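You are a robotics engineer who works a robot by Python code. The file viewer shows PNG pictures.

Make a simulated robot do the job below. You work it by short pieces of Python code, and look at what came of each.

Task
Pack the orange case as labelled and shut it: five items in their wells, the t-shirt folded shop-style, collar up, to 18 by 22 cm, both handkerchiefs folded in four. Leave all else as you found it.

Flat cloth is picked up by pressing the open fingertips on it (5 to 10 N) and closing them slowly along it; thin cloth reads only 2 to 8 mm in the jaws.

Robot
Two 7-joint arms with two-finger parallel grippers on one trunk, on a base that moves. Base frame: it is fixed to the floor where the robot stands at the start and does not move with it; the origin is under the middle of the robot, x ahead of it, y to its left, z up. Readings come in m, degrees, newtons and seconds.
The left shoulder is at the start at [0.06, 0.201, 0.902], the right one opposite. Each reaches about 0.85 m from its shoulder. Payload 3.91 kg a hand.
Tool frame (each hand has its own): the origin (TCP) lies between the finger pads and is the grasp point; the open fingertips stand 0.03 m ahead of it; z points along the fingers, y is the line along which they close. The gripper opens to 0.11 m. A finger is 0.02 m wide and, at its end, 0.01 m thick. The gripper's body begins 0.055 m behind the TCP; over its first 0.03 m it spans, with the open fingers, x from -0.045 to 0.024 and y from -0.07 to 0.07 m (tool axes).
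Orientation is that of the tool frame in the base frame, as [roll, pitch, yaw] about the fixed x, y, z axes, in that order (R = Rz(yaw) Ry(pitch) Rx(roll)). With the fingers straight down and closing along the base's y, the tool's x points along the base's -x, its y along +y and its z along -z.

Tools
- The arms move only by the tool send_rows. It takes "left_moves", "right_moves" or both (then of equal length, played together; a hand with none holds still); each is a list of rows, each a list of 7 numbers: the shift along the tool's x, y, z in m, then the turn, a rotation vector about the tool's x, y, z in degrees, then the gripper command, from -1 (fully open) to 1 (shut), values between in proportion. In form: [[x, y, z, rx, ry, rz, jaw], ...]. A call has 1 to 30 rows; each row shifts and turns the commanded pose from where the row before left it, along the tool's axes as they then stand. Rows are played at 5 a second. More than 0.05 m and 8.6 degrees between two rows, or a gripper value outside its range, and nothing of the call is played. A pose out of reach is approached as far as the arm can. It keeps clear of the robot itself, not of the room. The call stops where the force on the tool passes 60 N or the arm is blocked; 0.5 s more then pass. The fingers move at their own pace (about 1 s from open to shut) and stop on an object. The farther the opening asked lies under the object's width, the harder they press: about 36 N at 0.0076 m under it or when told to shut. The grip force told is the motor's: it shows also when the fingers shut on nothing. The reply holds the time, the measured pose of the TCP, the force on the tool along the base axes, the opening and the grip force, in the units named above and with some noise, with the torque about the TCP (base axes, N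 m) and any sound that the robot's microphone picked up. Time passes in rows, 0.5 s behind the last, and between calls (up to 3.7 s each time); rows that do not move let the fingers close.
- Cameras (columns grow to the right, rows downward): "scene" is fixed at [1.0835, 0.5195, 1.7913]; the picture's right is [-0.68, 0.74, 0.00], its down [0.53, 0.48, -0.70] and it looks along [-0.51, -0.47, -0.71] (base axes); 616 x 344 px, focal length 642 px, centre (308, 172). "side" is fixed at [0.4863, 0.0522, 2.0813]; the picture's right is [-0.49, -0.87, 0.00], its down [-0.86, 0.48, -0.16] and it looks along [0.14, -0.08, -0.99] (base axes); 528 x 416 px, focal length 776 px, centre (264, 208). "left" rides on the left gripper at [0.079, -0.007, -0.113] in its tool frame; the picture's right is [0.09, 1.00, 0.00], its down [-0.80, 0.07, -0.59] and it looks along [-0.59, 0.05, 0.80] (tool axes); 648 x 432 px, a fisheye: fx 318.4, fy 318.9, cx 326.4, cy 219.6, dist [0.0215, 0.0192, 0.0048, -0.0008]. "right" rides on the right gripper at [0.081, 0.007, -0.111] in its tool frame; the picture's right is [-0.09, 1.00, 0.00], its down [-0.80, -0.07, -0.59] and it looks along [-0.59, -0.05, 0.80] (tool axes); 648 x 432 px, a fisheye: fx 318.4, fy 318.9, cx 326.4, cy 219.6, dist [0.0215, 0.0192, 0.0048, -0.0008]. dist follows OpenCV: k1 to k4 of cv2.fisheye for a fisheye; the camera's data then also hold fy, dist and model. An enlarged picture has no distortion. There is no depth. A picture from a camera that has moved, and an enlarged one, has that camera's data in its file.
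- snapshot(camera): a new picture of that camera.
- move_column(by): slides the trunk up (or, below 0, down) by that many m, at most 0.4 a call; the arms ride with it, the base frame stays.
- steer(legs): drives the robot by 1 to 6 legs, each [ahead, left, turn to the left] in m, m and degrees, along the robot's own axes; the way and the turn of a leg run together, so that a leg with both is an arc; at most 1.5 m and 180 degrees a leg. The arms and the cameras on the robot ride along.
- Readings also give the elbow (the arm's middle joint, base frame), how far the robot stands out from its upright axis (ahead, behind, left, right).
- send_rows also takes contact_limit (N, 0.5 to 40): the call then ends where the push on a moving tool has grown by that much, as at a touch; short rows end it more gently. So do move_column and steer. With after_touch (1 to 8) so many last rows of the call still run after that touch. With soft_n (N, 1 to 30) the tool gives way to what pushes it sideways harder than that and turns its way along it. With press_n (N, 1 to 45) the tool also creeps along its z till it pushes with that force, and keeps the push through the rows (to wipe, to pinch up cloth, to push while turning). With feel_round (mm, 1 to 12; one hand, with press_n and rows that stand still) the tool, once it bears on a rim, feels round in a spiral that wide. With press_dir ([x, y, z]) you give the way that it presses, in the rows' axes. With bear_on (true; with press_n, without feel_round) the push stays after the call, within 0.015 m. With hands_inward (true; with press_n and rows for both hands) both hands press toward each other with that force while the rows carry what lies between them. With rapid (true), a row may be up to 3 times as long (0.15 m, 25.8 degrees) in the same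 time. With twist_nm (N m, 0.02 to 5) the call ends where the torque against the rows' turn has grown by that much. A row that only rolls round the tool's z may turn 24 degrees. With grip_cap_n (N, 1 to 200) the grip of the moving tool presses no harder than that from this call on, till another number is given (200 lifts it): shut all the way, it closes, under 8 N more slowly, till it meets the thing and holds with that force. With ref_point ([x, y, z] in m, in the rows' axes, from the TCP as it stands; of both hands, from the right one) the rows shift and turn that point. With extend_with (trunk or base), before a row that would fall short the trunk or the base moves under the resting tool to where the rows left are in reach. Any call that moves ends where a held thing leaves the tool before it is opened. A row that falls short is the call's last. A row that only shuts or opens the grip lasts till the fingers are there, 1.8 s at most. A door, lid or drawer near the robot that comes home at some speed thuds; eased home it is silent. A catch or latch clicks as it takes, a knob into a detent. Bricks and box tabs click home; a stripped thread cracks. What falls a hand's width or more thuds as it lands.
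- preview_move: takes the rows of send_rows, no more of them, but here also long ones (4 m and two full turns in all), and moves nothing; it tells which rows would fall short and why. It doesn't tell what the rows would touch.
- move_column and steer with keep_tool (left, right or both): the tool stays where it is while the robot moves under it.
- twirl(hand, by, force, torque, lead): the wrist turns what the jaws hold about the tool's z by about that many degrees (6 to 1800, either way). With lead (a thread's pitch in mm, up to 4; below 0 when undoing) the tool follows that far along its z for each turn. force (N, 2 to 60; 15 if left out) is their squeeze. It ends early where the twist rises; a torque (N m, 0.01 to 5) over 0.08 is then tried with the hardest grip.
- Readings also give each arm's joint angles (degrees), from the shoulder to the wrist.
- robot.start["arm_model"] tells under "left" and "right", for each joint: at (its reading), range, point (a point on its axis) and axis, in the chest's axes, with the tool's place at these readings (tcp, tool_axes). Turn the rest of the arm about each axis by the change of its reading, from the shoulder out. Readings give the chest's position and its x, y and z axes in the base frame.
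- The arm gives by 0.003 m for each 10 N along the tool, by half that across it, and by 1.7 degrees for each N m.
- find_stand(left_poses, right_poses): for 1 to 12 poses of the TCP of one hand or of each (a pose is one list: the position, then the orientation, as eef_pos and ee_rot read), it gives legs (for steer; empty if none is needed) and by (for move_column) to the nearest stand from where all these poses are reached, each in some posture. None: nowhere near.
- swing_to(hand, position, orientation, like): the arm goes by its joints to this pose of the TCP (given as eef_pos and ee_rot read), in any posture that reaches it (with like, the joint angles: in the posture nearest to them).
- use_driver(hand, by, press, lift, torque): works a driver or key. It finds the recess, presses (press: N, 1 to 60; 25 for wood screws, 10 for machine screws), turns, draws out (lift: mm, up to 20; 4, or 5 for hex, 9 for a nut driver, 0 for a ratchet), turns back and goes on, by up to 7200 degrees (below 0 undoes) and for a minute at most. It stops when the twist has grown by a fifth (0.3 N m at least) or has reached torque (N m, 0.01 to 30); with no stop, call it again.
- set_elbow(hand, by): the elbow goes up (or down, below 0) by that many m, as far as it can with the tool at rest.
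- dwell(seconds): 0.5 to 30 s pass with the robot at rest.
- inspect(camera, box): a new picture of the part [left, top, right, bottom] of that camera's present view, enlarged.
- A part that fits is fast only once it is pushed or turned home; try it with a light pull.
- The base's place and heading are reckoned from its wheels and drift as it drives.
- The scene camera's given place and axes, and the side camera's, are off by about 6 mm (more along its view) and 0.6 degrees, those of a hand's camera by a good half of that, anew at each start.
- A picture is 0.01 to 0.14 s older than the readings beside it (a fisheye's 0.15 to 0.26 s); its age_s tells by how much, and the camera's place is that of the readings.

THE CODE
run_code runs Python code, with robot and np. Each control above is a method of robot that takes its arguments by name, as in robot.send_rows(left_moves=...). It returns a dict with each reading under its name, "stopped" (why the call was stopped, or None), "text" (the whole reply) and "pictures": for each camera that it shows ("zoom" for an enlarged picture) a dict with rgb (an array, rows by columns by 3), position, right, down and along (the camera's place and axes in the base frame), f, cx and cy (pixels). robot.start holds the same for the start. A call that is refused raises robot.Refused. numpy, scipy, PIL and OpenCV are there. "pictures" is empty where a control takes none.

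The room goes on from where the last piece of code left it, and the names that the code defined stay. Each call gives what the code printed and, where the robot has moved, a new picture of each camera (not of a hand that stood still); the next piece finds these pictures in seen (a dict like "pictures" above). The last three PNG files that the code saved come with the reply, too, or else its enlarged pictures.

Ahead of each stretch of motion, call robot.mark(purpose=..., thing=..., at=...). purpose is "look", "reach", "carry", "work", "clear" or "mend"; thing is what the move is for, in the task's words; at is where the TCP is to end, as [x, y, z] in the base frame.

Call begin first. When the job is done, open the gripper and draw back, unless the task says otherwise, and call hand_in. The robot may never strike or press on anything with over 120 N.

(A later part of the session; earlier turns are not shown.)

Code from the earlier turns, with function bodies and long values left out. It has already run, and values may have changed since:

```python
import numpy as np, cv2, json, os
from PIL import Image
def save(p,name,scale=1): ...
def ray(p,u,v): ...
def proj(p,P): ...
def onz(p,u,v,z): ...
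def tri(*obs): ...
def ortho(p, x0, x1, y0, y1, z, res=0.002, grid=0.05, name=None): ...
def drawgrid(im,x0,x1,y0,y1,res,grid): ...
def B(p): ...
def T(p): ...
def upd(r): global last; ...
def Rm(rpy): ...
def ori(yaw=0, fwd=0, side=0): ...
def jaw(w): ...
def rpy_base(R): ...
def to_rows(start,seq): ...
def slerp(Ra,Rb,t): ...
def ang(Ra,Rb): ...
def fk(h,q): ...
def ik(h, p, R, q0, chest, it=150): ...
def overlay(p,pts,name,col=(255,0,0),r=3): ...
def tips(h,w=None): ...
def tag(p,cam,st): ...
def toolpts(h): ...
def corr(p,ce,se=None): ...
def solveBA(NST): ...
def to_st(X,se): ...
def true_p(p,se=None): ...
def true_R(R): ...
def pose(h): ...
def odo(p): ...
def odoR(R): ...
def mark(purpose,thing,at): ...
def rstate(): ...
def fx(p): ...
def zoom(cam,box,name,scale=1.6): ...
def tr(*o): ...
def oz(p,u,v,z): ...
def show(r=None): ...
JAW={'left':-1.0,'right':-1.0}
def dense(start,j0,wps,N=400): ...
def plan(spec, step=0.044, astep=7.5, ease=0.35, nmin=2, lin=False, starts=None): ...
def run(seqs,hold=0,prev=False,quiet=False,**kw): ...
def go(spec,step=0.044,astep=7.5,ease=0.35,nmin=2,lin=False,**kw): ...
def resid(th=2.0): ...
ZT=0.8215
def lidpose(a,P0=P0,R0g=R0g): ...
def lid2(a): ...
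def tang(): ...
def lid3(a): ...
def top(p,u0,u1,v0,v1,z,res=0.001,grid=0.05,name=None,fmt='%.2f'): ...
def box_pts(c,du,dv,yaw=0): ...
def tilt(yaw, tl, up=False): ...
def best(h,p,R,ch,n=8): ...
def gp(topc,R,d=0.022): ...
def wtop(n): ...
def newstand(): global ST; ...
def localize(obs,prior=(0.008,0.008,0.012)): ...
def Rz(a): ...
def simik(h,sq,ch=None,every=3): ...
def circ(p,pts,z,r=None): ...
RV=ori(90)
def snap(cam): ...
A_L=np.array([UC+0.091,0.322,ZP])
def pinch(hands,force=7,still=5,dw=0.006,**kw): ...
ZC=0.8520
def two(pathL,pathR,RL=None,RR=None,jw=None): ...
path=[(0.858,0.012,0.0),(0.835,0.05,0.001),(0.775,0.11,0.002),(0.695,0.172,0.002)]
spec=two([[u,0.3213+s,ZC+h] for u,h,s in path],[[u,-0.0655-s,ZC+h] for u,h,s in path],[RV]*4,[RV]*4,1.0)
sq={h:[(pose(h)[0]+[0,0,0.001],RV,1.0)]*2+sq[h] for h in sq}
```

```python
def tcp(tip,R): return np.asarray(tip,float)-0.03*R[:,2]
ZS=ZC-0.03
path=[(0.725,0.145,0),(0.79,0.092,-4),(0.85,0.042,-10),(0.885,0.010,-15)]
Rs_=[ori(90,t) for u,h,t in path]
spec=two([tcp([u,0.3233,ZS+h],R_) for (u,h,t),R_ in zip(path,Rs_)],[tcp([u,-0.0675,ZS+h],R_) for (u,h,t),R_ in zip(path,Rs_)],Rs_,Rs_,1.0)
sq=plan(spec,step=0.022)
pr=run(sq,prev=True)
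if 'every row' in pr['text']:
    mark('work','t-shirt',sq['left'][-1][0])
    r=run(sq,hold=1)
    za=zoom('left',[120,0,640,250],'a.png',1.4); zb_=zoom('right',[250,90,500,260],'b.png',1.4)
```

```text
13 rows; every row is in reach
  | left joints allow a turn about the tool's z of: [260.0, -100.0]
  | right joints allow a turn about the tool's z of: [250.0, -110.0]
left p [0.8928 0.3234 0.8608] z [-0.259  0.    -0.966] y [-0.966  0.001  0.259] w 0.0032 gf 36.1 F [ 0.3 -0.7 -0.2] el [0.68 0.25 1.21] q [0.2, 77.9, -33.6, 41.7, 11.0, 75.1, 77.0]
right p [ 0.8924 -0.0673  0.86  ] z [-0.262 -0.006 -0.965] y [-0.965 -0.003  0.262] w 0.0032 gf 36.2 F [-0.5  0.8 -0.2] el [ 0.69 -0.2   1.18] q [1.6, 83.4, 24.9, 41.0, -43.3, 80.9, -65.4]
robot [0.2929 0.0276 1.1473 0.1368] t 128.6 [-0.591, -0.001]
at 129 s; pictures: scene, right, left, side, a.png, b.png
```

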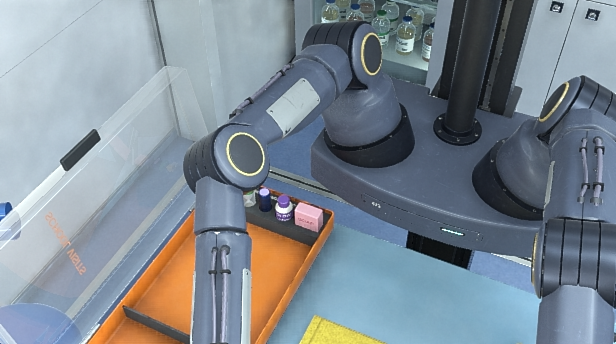

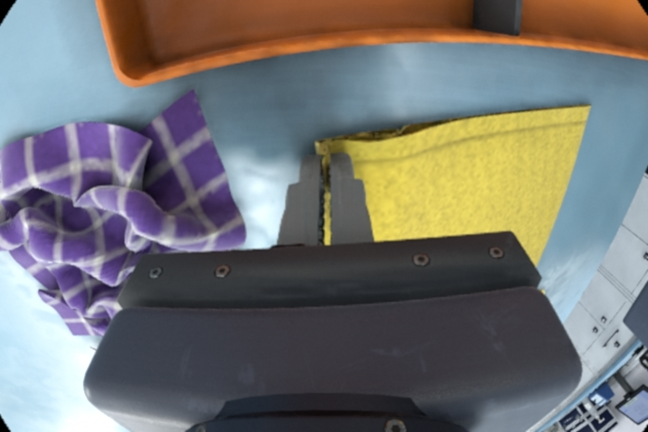

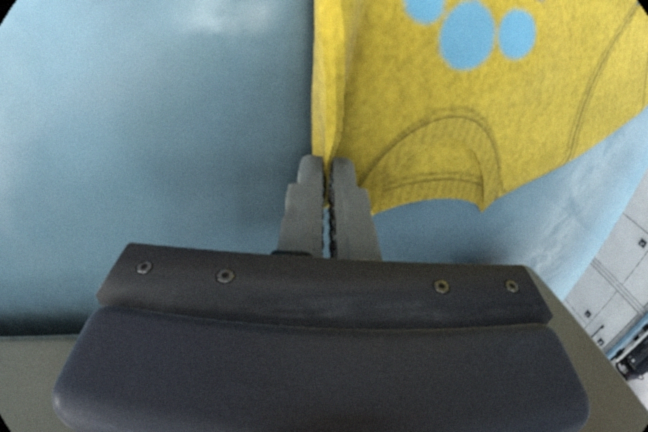

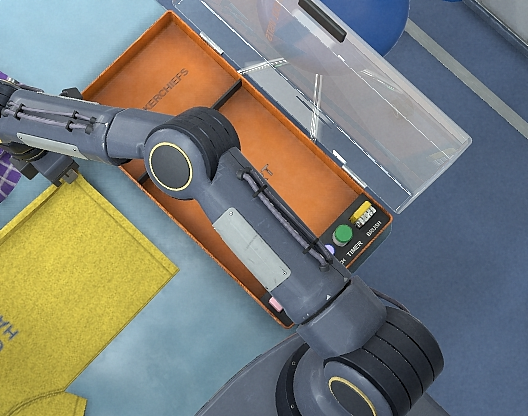

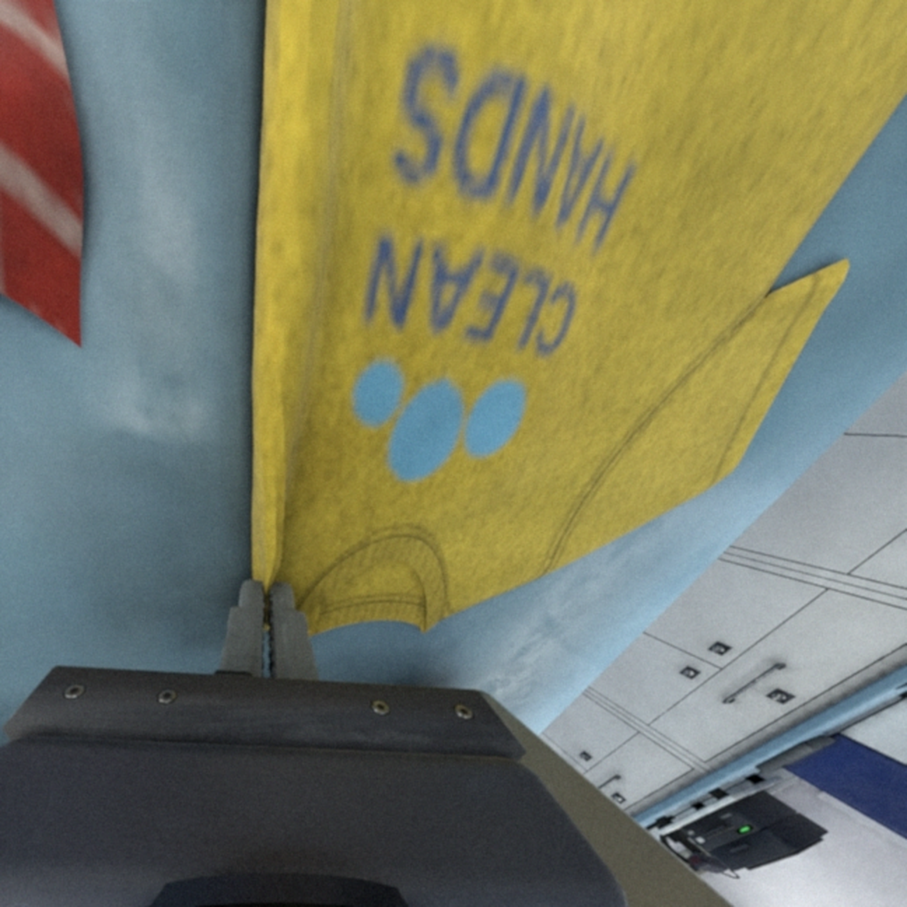

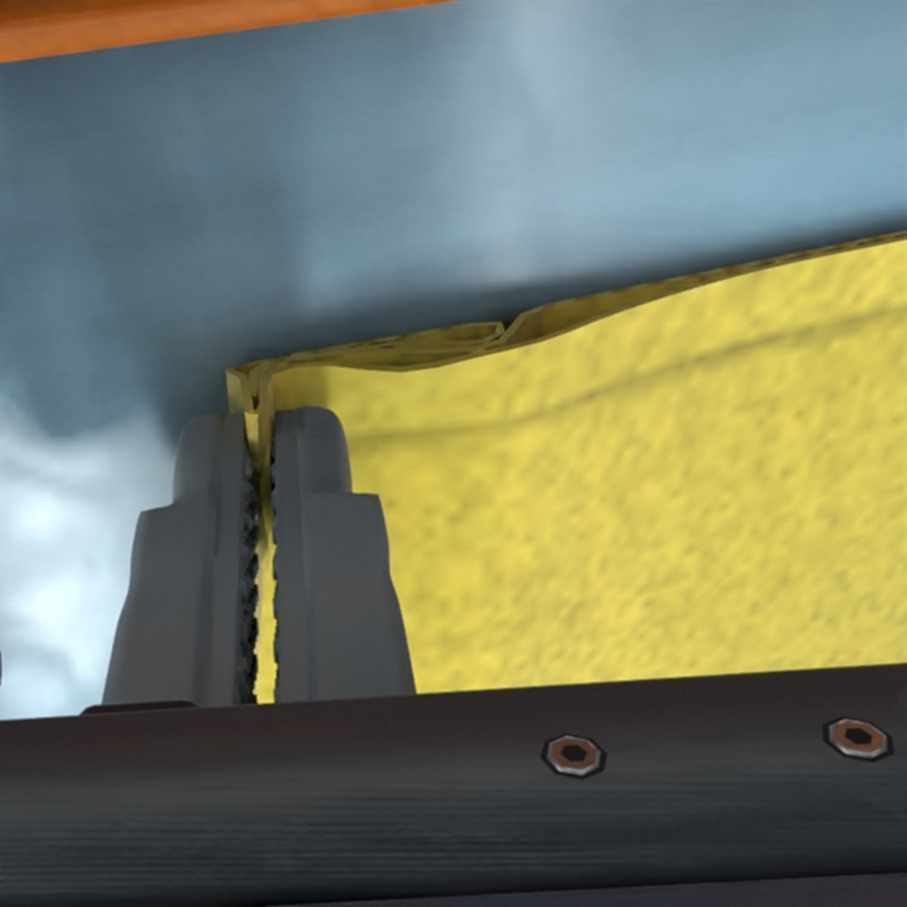

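```python
path=[(0.889,0.012,-13,0.012),(0.898,0.014,-10,0.026),(0.906,0.018,-7,0.036),(0.912,0.026,-4,0.04),(0.912,0.045,-2,0.04)]
sq={'left':[(tcp([u,0.3225,ZS+h],ori(90,t)),ori(90,t),jaw(w)) for u,h,t,w in path],'right':[(tcp([u,-0.067,ZS+h],ori(90,t)),ori(90,t),jaw(w)) for u,h,t,w in path]}
JAWs=dict(JAW); JAW['left']=JAW['right']=jaw(0.04)
sq2=plan({'left':[([0.88,0.31,0.95],RV),([0.78,0.26,1.0],RV)],'right':[([0.88,-0.07,0.95],RV),([0.78,-0.07,1.0],RV)]},starts={h:sq[h][-1][:2] for h in sq})
JAW.update(JAWs)
sq={h:sq[h]+sq2[h] for h in sq}
mark('clear','t-shirt',[0.78,0.26,1.0])
r=run(sq,hold=1)
za=zoom('left',[110,0,560,230],'a.png',1.0); zb_=zoom('right',[100,50,560,250],'b.png',1.0)
a=top(za,0.5,1.0,0.08,0.42,ZT+0.004,0.0007,0.02); b=top(zb_,0.5,1.0,-0.14,0.1,ZT+0.004,0.0007,0.02)
Image.fromarray(np.hstack([a,b])).save('c.png')
```

```text
| left joints allow a turn about the tool's z of: [300.0, -130.0]
  | right joints allow a turn about the tool's z of: [290.0, -140.0]
left p [0.7798 0.2597 0.9996] z [ 0.     0.003 -1.   ] y [-1.     0.001 -0.   ] w 0.0395 gf 0.1 F [-0.1  0.1 -0.4] el [0.55 0.22 1.42] q [-26.4, 41.9, -39.4, 96.5, 6.8, 47.1, 80.6]
right p [ 0.7797 -0.0707  0.9999] z [-0.002  0.003 -1.   ] y [-1.     0.003  0.002] w 0.0399 gf 0.1 F [-0.2  0.4 -0.1] el [ 0.59 -0.27  1.36] q [4.5, 46.3, 28.6, 94.1, -46.7, 60.3, -42.4]
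robot [0.2921 0.0273 1.1469 0.1368] t 131.4 [-0.591, -0.001]
at 131 s; pictures: scene, right, left, side, a.png, b.png, c.png
```

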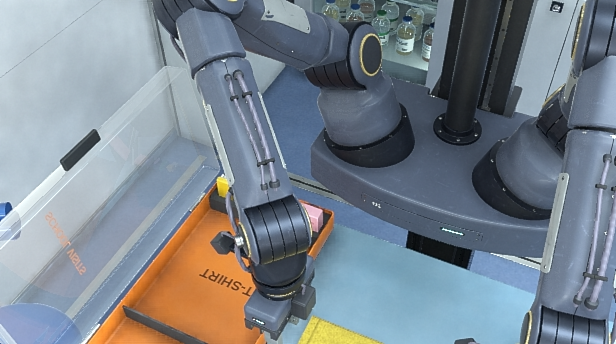

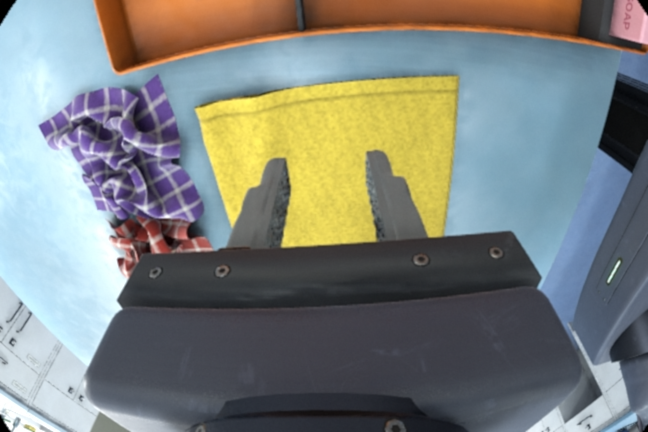

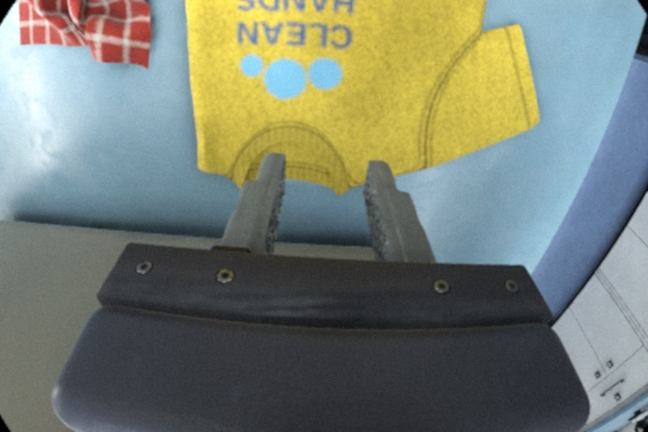

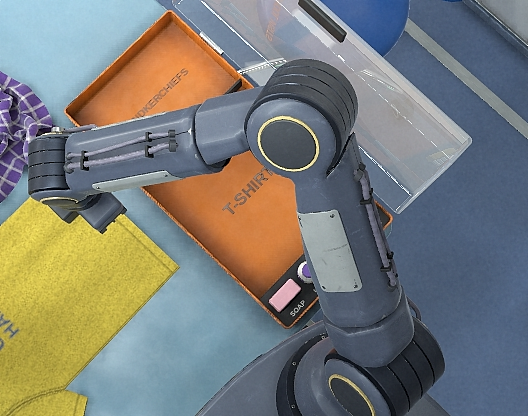

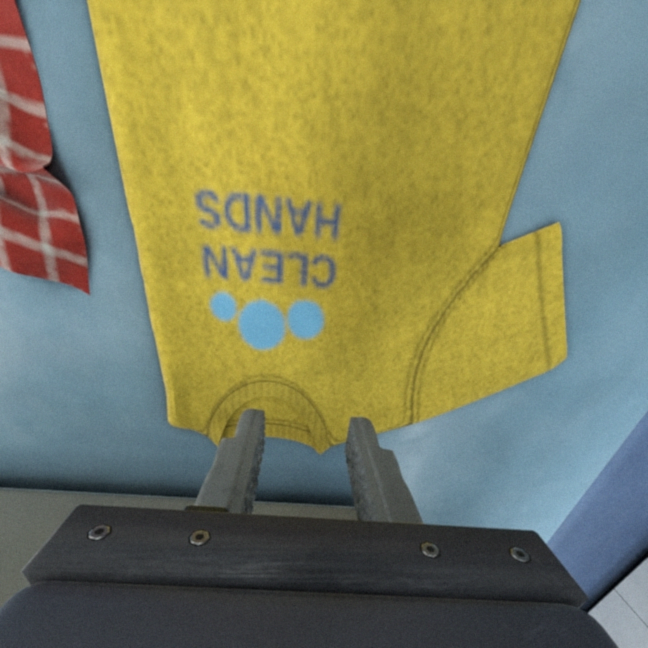

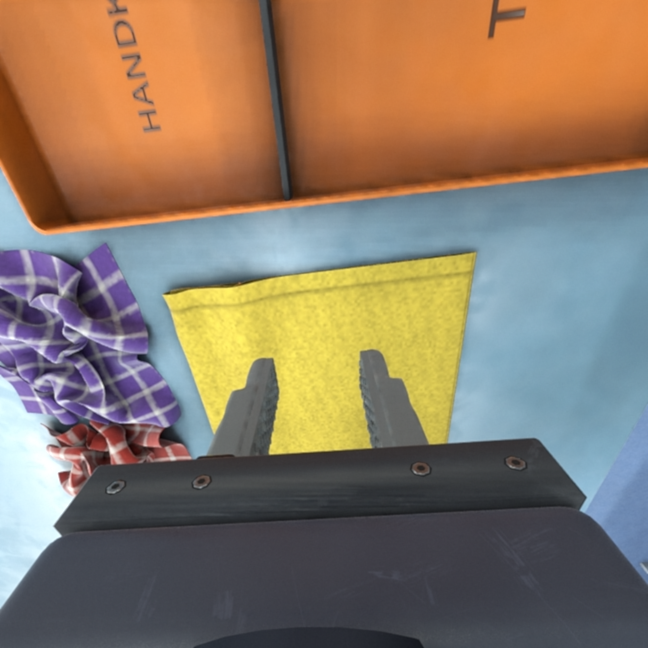

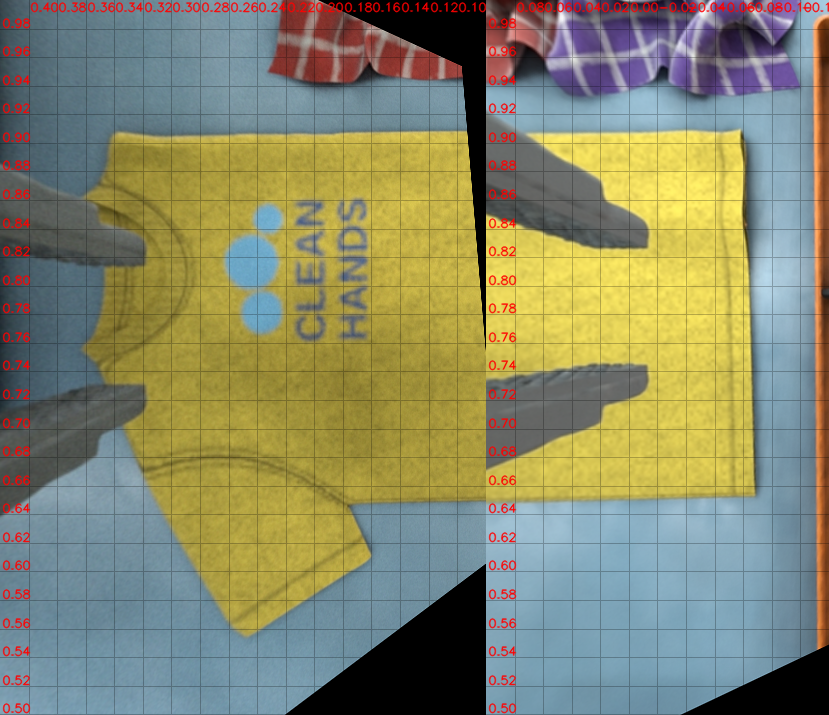

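```python
B_L=np.array([0.7245,0.322,ZC]); B_R=np.array([0.726,-0.069,ZC])
spec={'left':[(B_L+[0.008,-0.01,0.05],RV,jaw(0.04)),(B_L+[0,0,0.006],RV,jaw(0.04))],'right':[(B_R+[0.008,0,0.05],RV,jaw(0.04)),(B_R+[0,0,0.006],RV,jaw(0.04))]}
mark('reach','t-shirt',B_L)
r=go(spec,quiet=True)
mark('work','t-shirt',B_L)
r=pinch(['left','right'],dw=0.008)
za=zoom('left',[40,0,430,250],'a.png',1.2); zb_=zoom('right',[40,90,430,250],'b.png',1.2)
a=top(za,0.66,0.96,0.18,0.40,ZT+0.006,0.0005,0.02); b=top(zb_,0.66,0.96,-0.12,0.05,ZT+0.006,0.0005,0.02)
Image.fromarray(np.hstack([a,b])).save('c.png')
```

```text
| left joints allow a turn about the tool's z of: [300.0, -150.0]
  | right joints allow a turn about the tool's z of: [300.0, -150.0]
left p [0.7246 0.322  0.8521] z [ 0.005 -0.003 -1.   ] y [-1.    -0.001 -0.005] w 0.008 gf 3.7 F [ 0.6 -0.5  7.4] el [0.62 0.28 1.35] q [-5.0, 52.6, -29.9, 105.4, 11.4, 21.2, 66.2]
right p [ 0.7266 -0.0689  0.8521] z [ 0.005  0.005 -1.   ] y [-1.     0.003 -0.005] w 0.0035 gf 29.3 F [0.8 0.5 6.7] el [ 0.64 -0.24  1.3 ] q [2.6, 59.7, 16.0, 104.5, -64.2, 37.8, -24.8]
robot [0.2914 0.0273 1.1473 0.1368] t 141.3 [-0.591, -0.001]
at 141 s; pictures: scene, right, left, side, a.png, b.png, c.png
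```

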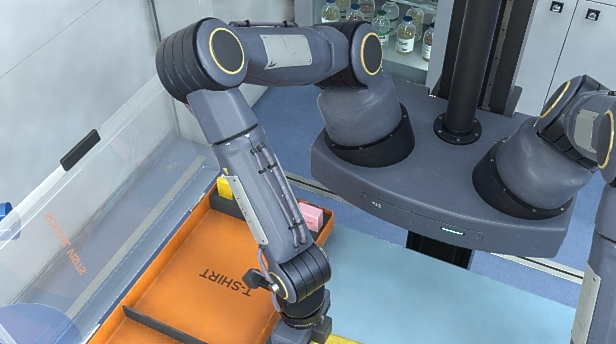

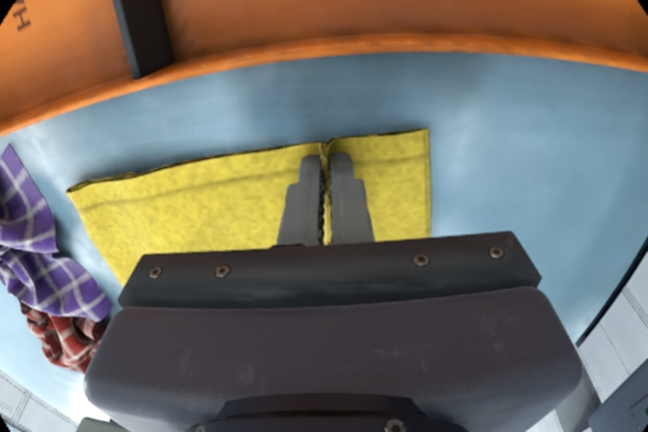

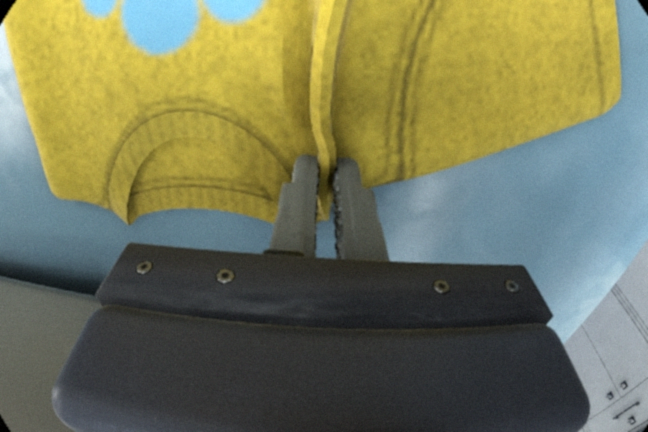

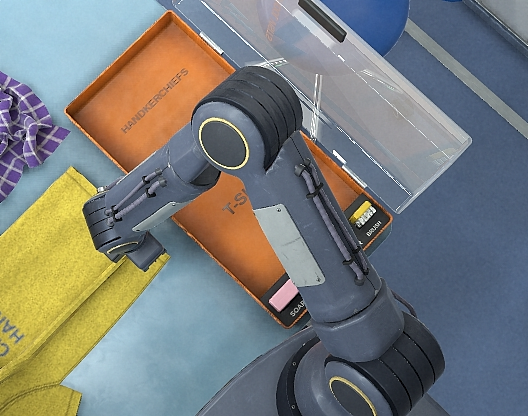

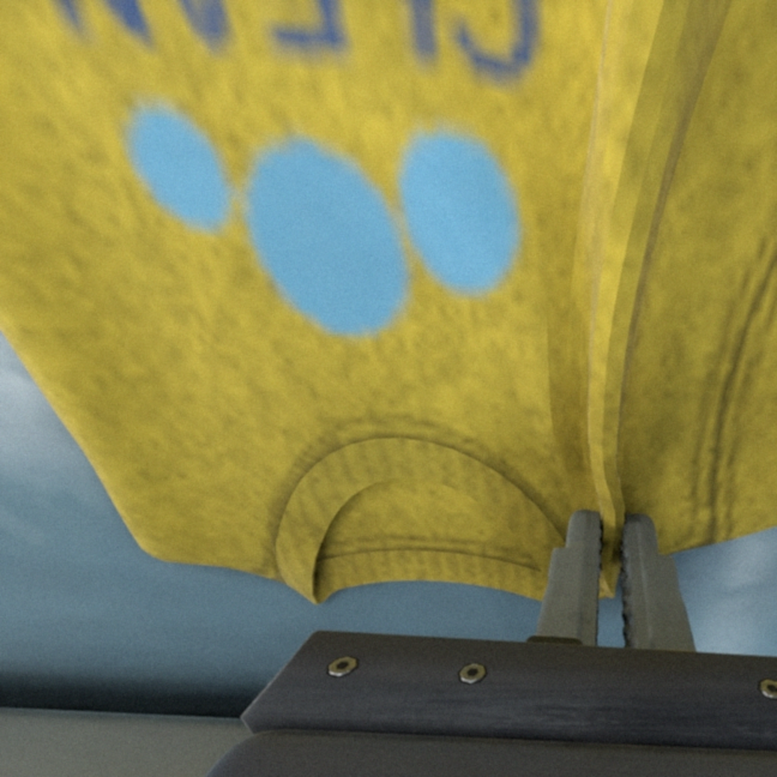

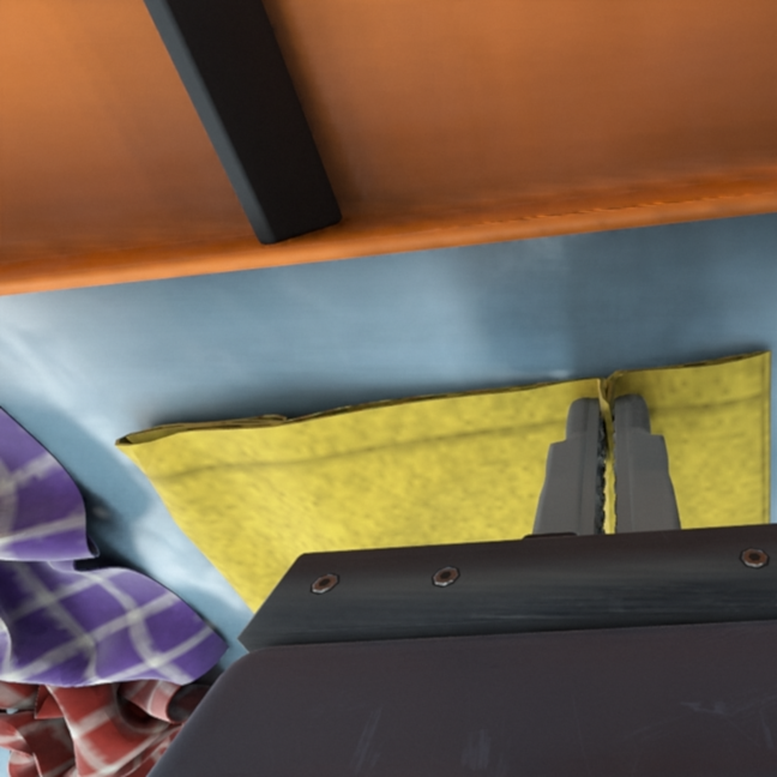

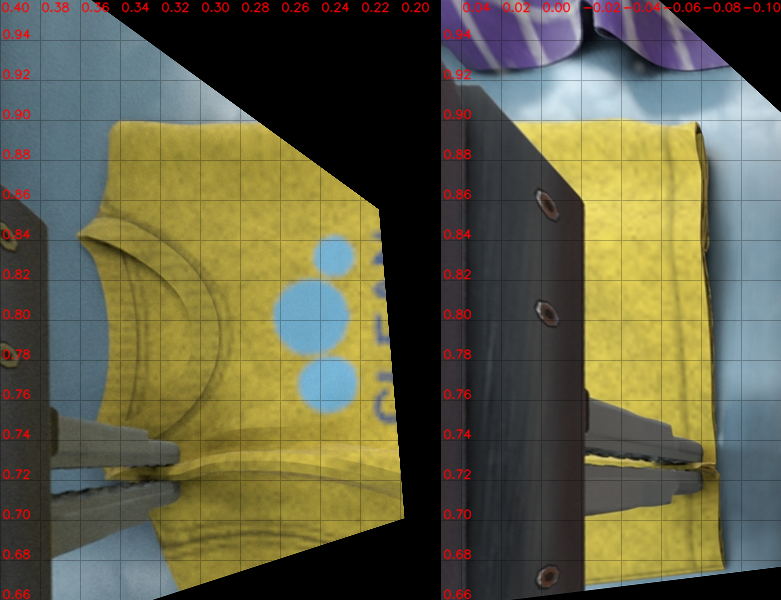

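```python
path=[(0.729,0.012,0.0),(0.748,0.045,0.001),(0.79,0.10,0.002),(0.84,0.148,0.002),(0.888,0.170,0.002)]
spec=two([[u,0.322+s,ZC+h] for u,h,s in path],[[u+0.001,-0.069-s,ZC+h] for u,h,s in path],[RV]*5,[RV]*5,1.0)
sq=plan(spec,step=0.025)
sq={h:[(pose(h)[0]+[0,0,0.001],RV,1.0)]*3+sq[h] for h in sq}
mark('work','t-shirt',[0.888,0.324,ZC+0.17])
r=run(sq,hold=2)
za=zoom('left',[160,0,530,230],'a.png',1.3); zb_=zoom('right',[200,40,480,230],'b.png',1.3); zc=zoom('side',[0,130,200,380],'c.png',2)
```

```text
| left joints allow a turn about the tool's z of: [270.0, -110.0]
  | right joints allow a turn about the tool's z of: [270.0, -120.0]
left p [0.8889 0.3228 1.0184] z [-0.005  0.005 -1.   ] y [-1.    -0.001  0.005] w 0.0032 gf 28.5 F [-0.1 -0.3 -0.5] el [0.61 0.25 1.36] q [-11.5, 53.0, -36.1, 64.1, 8.9, 65.0, 75.3]
right p [ 0.8895 -0.0699  1.0179] z [-0.003 -0.007 -1.   ] y [-1.    -0.004  0.003] w 0.0035 gf 28.9 F [-0.   0.9 -0.3] el [ 0.64 -0.24  1.31] q [0.4, 58.5, 27.3, 63.6, -44.8, 73.9, -56.3]
robot [0.2926 0.0275 1.1472 0.1368] t 145.0 [-0.591, -0.001]
at 146 s; pictures: scene, right, left, side, a.png, b.png, c.png
```

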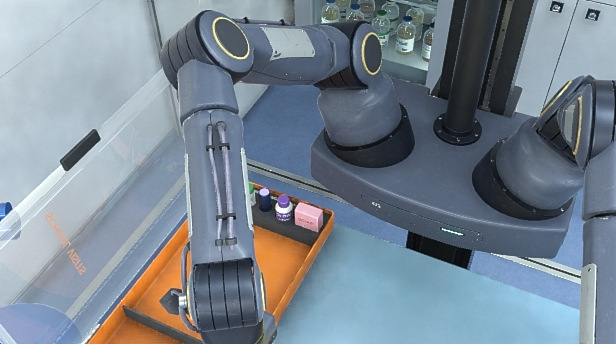

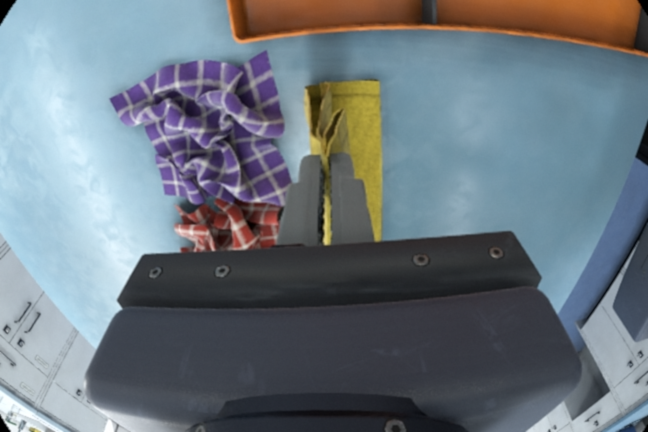

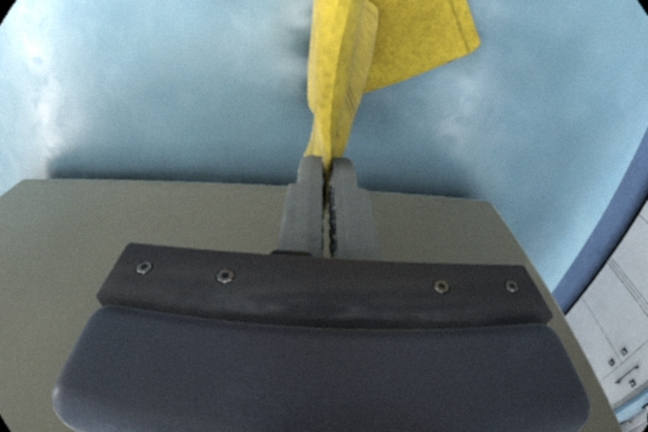

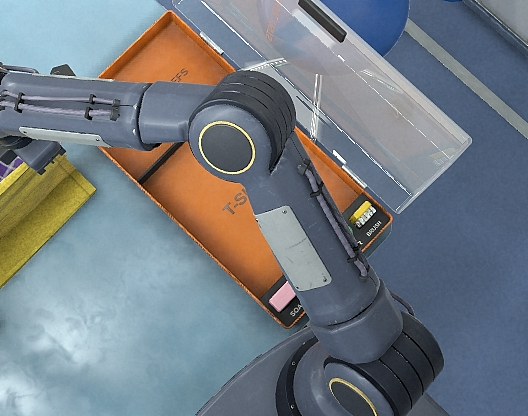

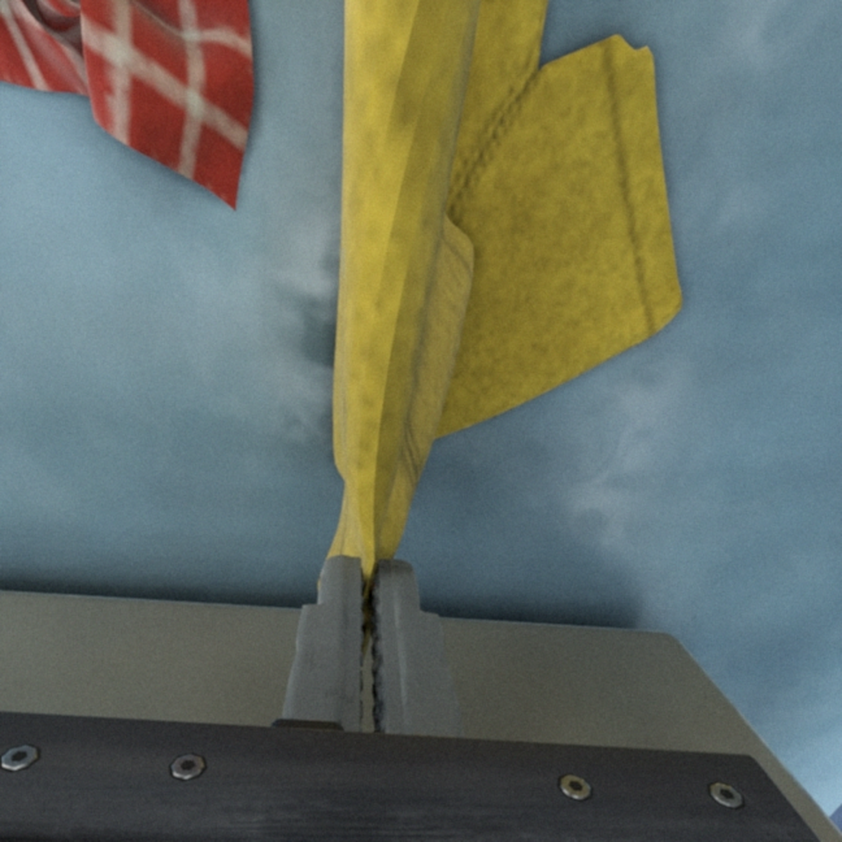

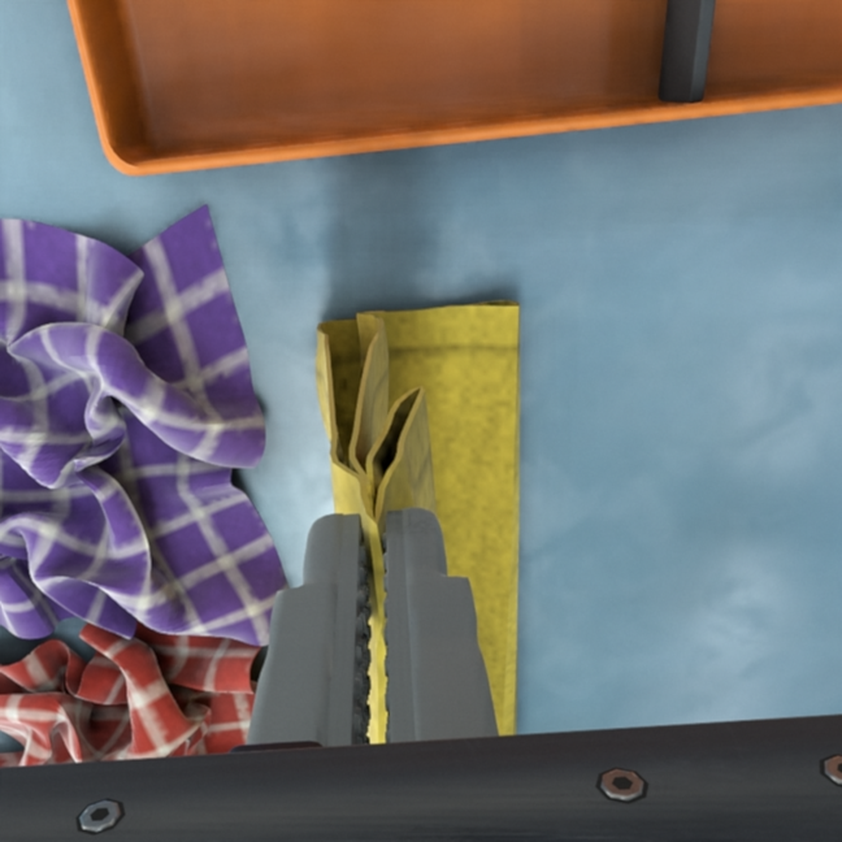

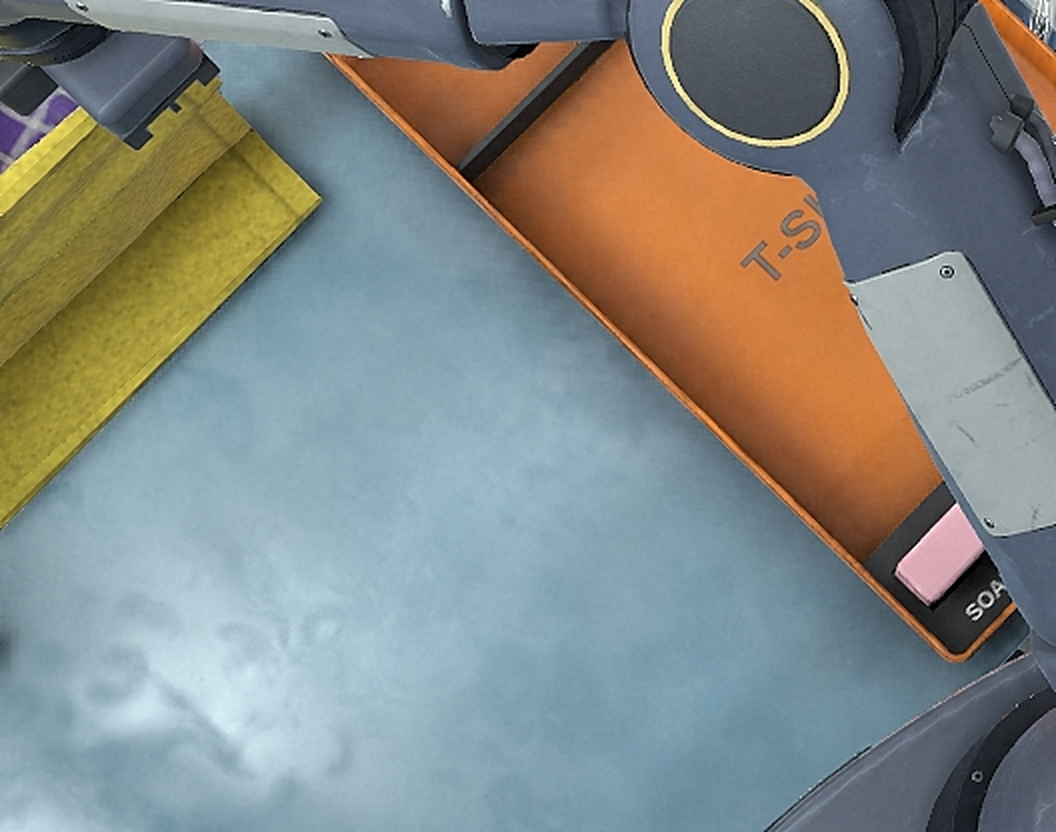

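```python
eh=oz(zb_,519,303,ZT+0.003); ep=oz(za,541,68,ZT+0.003); print('first flap edge: hem',eh,'pit',ep,'sleeve tip',oz(za,682,305,ZT+0.003), 'side cam',oz(zc,322,200,ZT+0.003))
```

```text
first flap edge: hem [ 0.8364 -0.0813  0.8245] pit [0.8317 0.1812 0.8245] sleeve tip [0.7444 0.2504 0.8245] side cam [ 0.8378 -0.0814  0.8245]
at 146 s; pictures: none, as the robot has not moved
```

```python
path=[(0.902,0.160,0),(0.897,0.146,1),(0.835,0.092,9),(0.778,0.042,18),(0.7465,0.013,24)]
Rs_=[ori(90,t) for u,h,t in path]
spec=two([tcp([u,0.3238,ZS+h],R_) for (u,h,t),R_ in zip(path,Rs_)],[tcp([u+0.002,-0.0708,ZS+h],R_) for (u,h,t),R_ in zip(path,Rs_)],Rs_,Rs_,1.0)
sq=plan(spec,step=0.02)
pr=run(sq,prev=True)
if 'every row' in pr['text']:
    mark('work','t-shirt',sq['left'][-1][0])
    r=run(sq,hold=1)
    za=zoom('left',[60,0,430,250],'a.png',1.2); zb_=zoom('right',[90,90,400,250],'b.png',1.3)
    a=top(za,0.70,0.96,0.18,0.40,ZT+0.006,0.0005,0.02); b=top(zb_,0.70,0.96,-0.12,0.05,ZT+0.006,0.0005,0.02)
    Image.fromarray(np.hstack([a,b])).save('c.png')
```

```text
14 rows; every row is in reach
  | left joints allow a turn about the tool's z of: [360.0, -230.0]
  | right joints allow a turn about the tool's z of: [200.0, -260.0]
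left p [0.7345 0.3238 0.863 ] z [ 0.402 -0.002 -0.916] y [-0.916  0.004 -0.402] w 0.0032 gf 28.5 F [-0.8 -0.2 -0.1] el [0.58 0.36 1.35] q [13.0, 44.8, -10.6, 119.2, 9.5, -13.0, 56.9]
right p [ 0.7353 -0.0693  0.8627] z [ 0.407  0.002 -0.914] y [-0.914 -0.    -0.407] w 0.0035 gf 29.1 F [-0.   0.5 -0.1] el [ 0.63 -0.21  1.33] q [-5.9, 57.0, 6.9, 118.8, -122.1, 32.9, 35.3]
robot [0.2917 0.0277 1.1467 0.1368] t 148.7 [-0.591, -0.001]
at 149 s; pictures: scene, right, left, side, a.png, b.png, c.png
```

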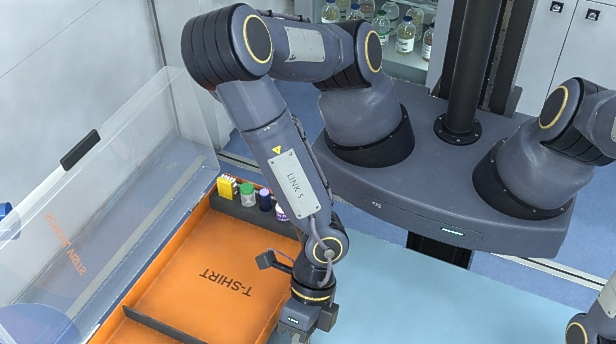

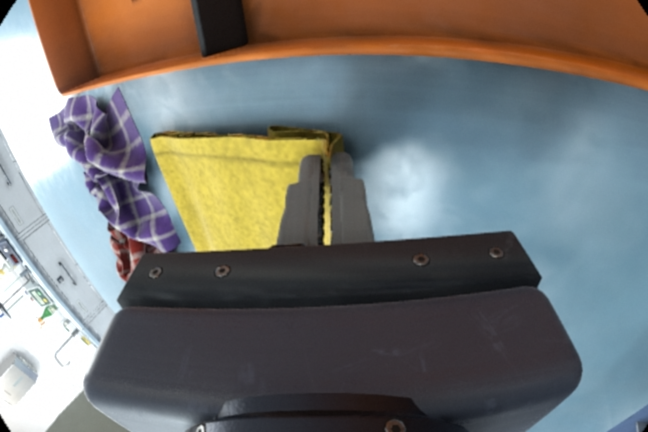

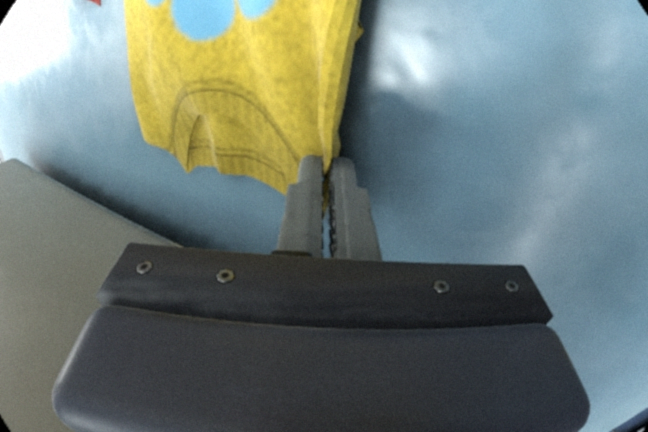

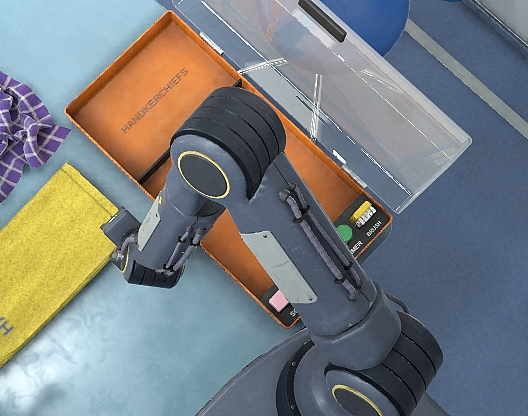

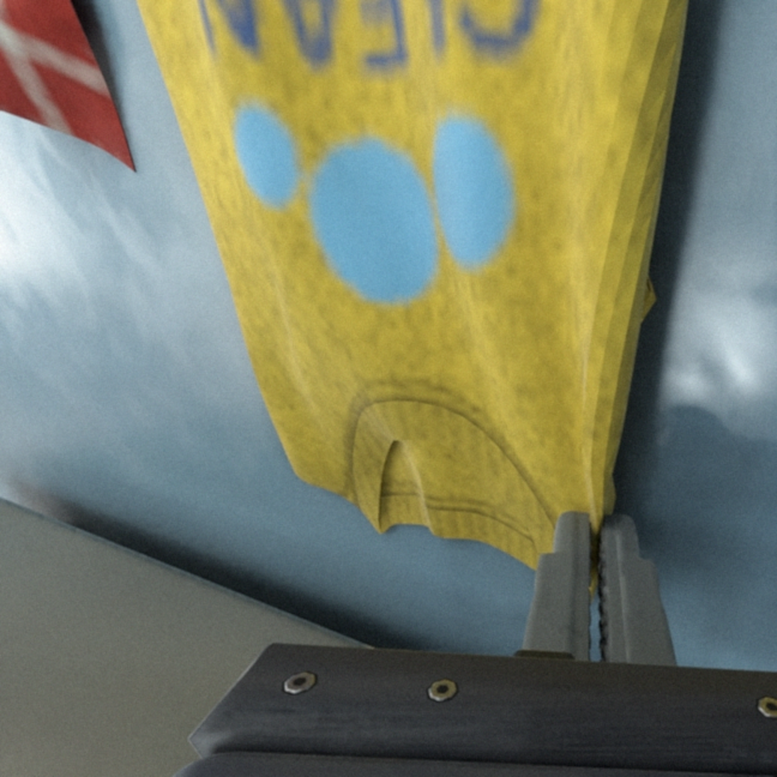

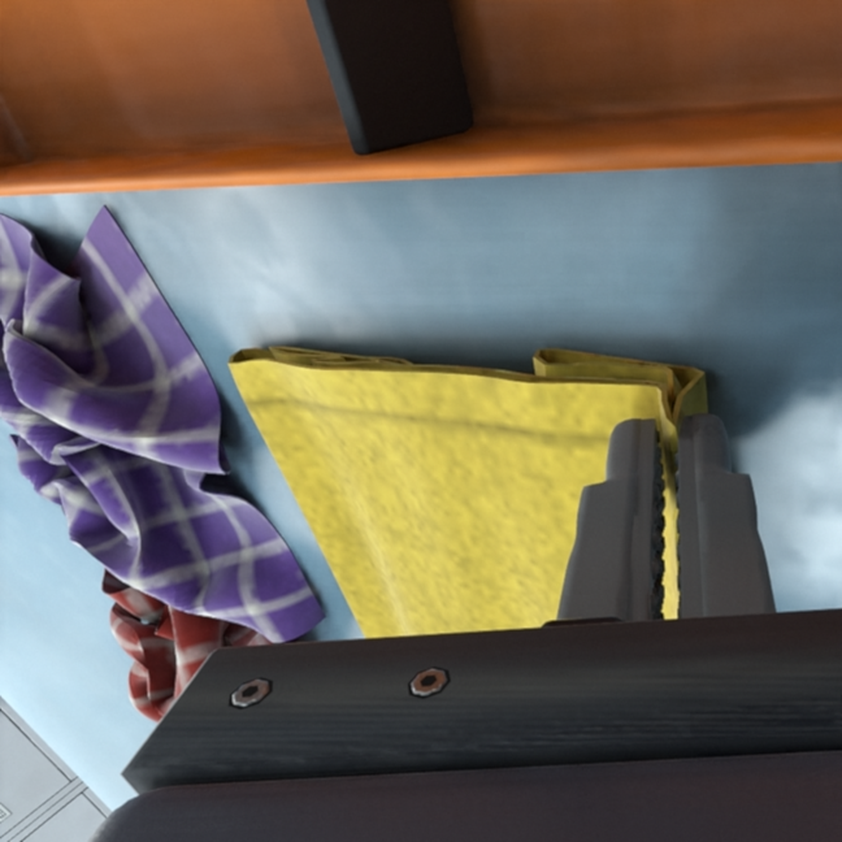

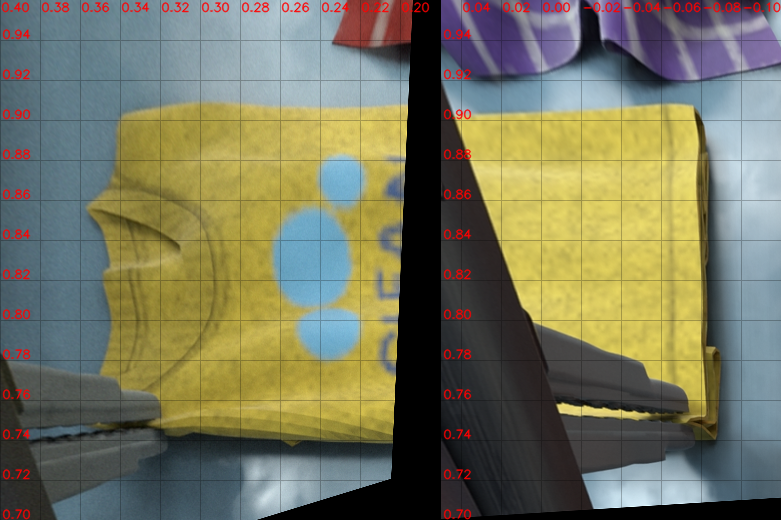

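```python
path=[(0.742,0.013,24,0),(0.738,0.013,24,0),(0.738,0.014,24,0.012),(0.729,0.017,22,0.026),(0.720,0.021,19,0.036),(0.712,0.029,15,0.04),(0.710,0.048,10,0.04)]
sq={'left':[(tcp([u,0.3235,ZS+h],ori(90,t)),ori(90,t),jaw(w)) for u,h,t,w in path],'right':[(tcp([u+0.004,-0.0703,ZS+h],ori(90,t)),ori(90,t),jaw(w)) for u,h,t,w in path]}
JAWs=dict(JAW); JAW['left']=JAW['right']=jaw(0.04)
sq2=plan({'left':[([0.72,0.31,0.96],ori(80)),([0.74,0.27,1.03],ori(45))],'right':[([0.73,-0.065,0.96],ori(80)),([0.76,-0.03,1.03],ori(70))]},starts={h:sq[h][-1][:2] for h in sq})
JAW.update(JAWs)
sq={h:sq[h]+sq2[h] for h in sq}
mark('clear','t-shirt',[0.74,0.27,1.03])
r=run(sq,hold=1)
za=zoom('left',[130,0,470,230],'a.png',1.3); zb_=zoom('right',[180,40,460,250],'b.png',1.3)
a=top(za,0.68,0.96,0.08,0.42,ZT+0.007,0.0006,0.02); b=top(zb_,0.68,0.96,-0.14,0.1,ZT+0.007,0.0006,0.02)
Image.fromarray(np.hstack([a,b])).save('c.png')
```

```text
| left joints allow a turn about the tool's z of: [240.0, -180.0]
  | right joints allow a turn about the tool's z of: [270.0, -170.0]
left p [0.7391 0.271  1.0302] z [ 0.001  0.001 -1.   ] y [-0.709  0.705  0.   ] w 0.0403 gf 0.0 F [-0.3  0.2  0.1] el [0.51 0.26 1.44] q [-25.6, 30.8, -35.2, 104.2, -3.8, 47.8, 42.2]
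right p [ 0.7608 -0.0306  1.0301] z [-0.004 -0.    -1.   ] y [-0.941  0.34   0.003] w 0.0395 gf 0.1 F [-0.3  0.1 -0.2] el [ 0.58 -0.23  1.39] q [-6.9, 42.7, 21.5, 94.2, -38.2, 60.7, -22.0]
robot [0.2917 0.0275 1.1467 0.1368] t 152.6 [-0.591, -0.001]
at 153 s; pictures: scene, right, left, side, a.png, b.png, c.png
```

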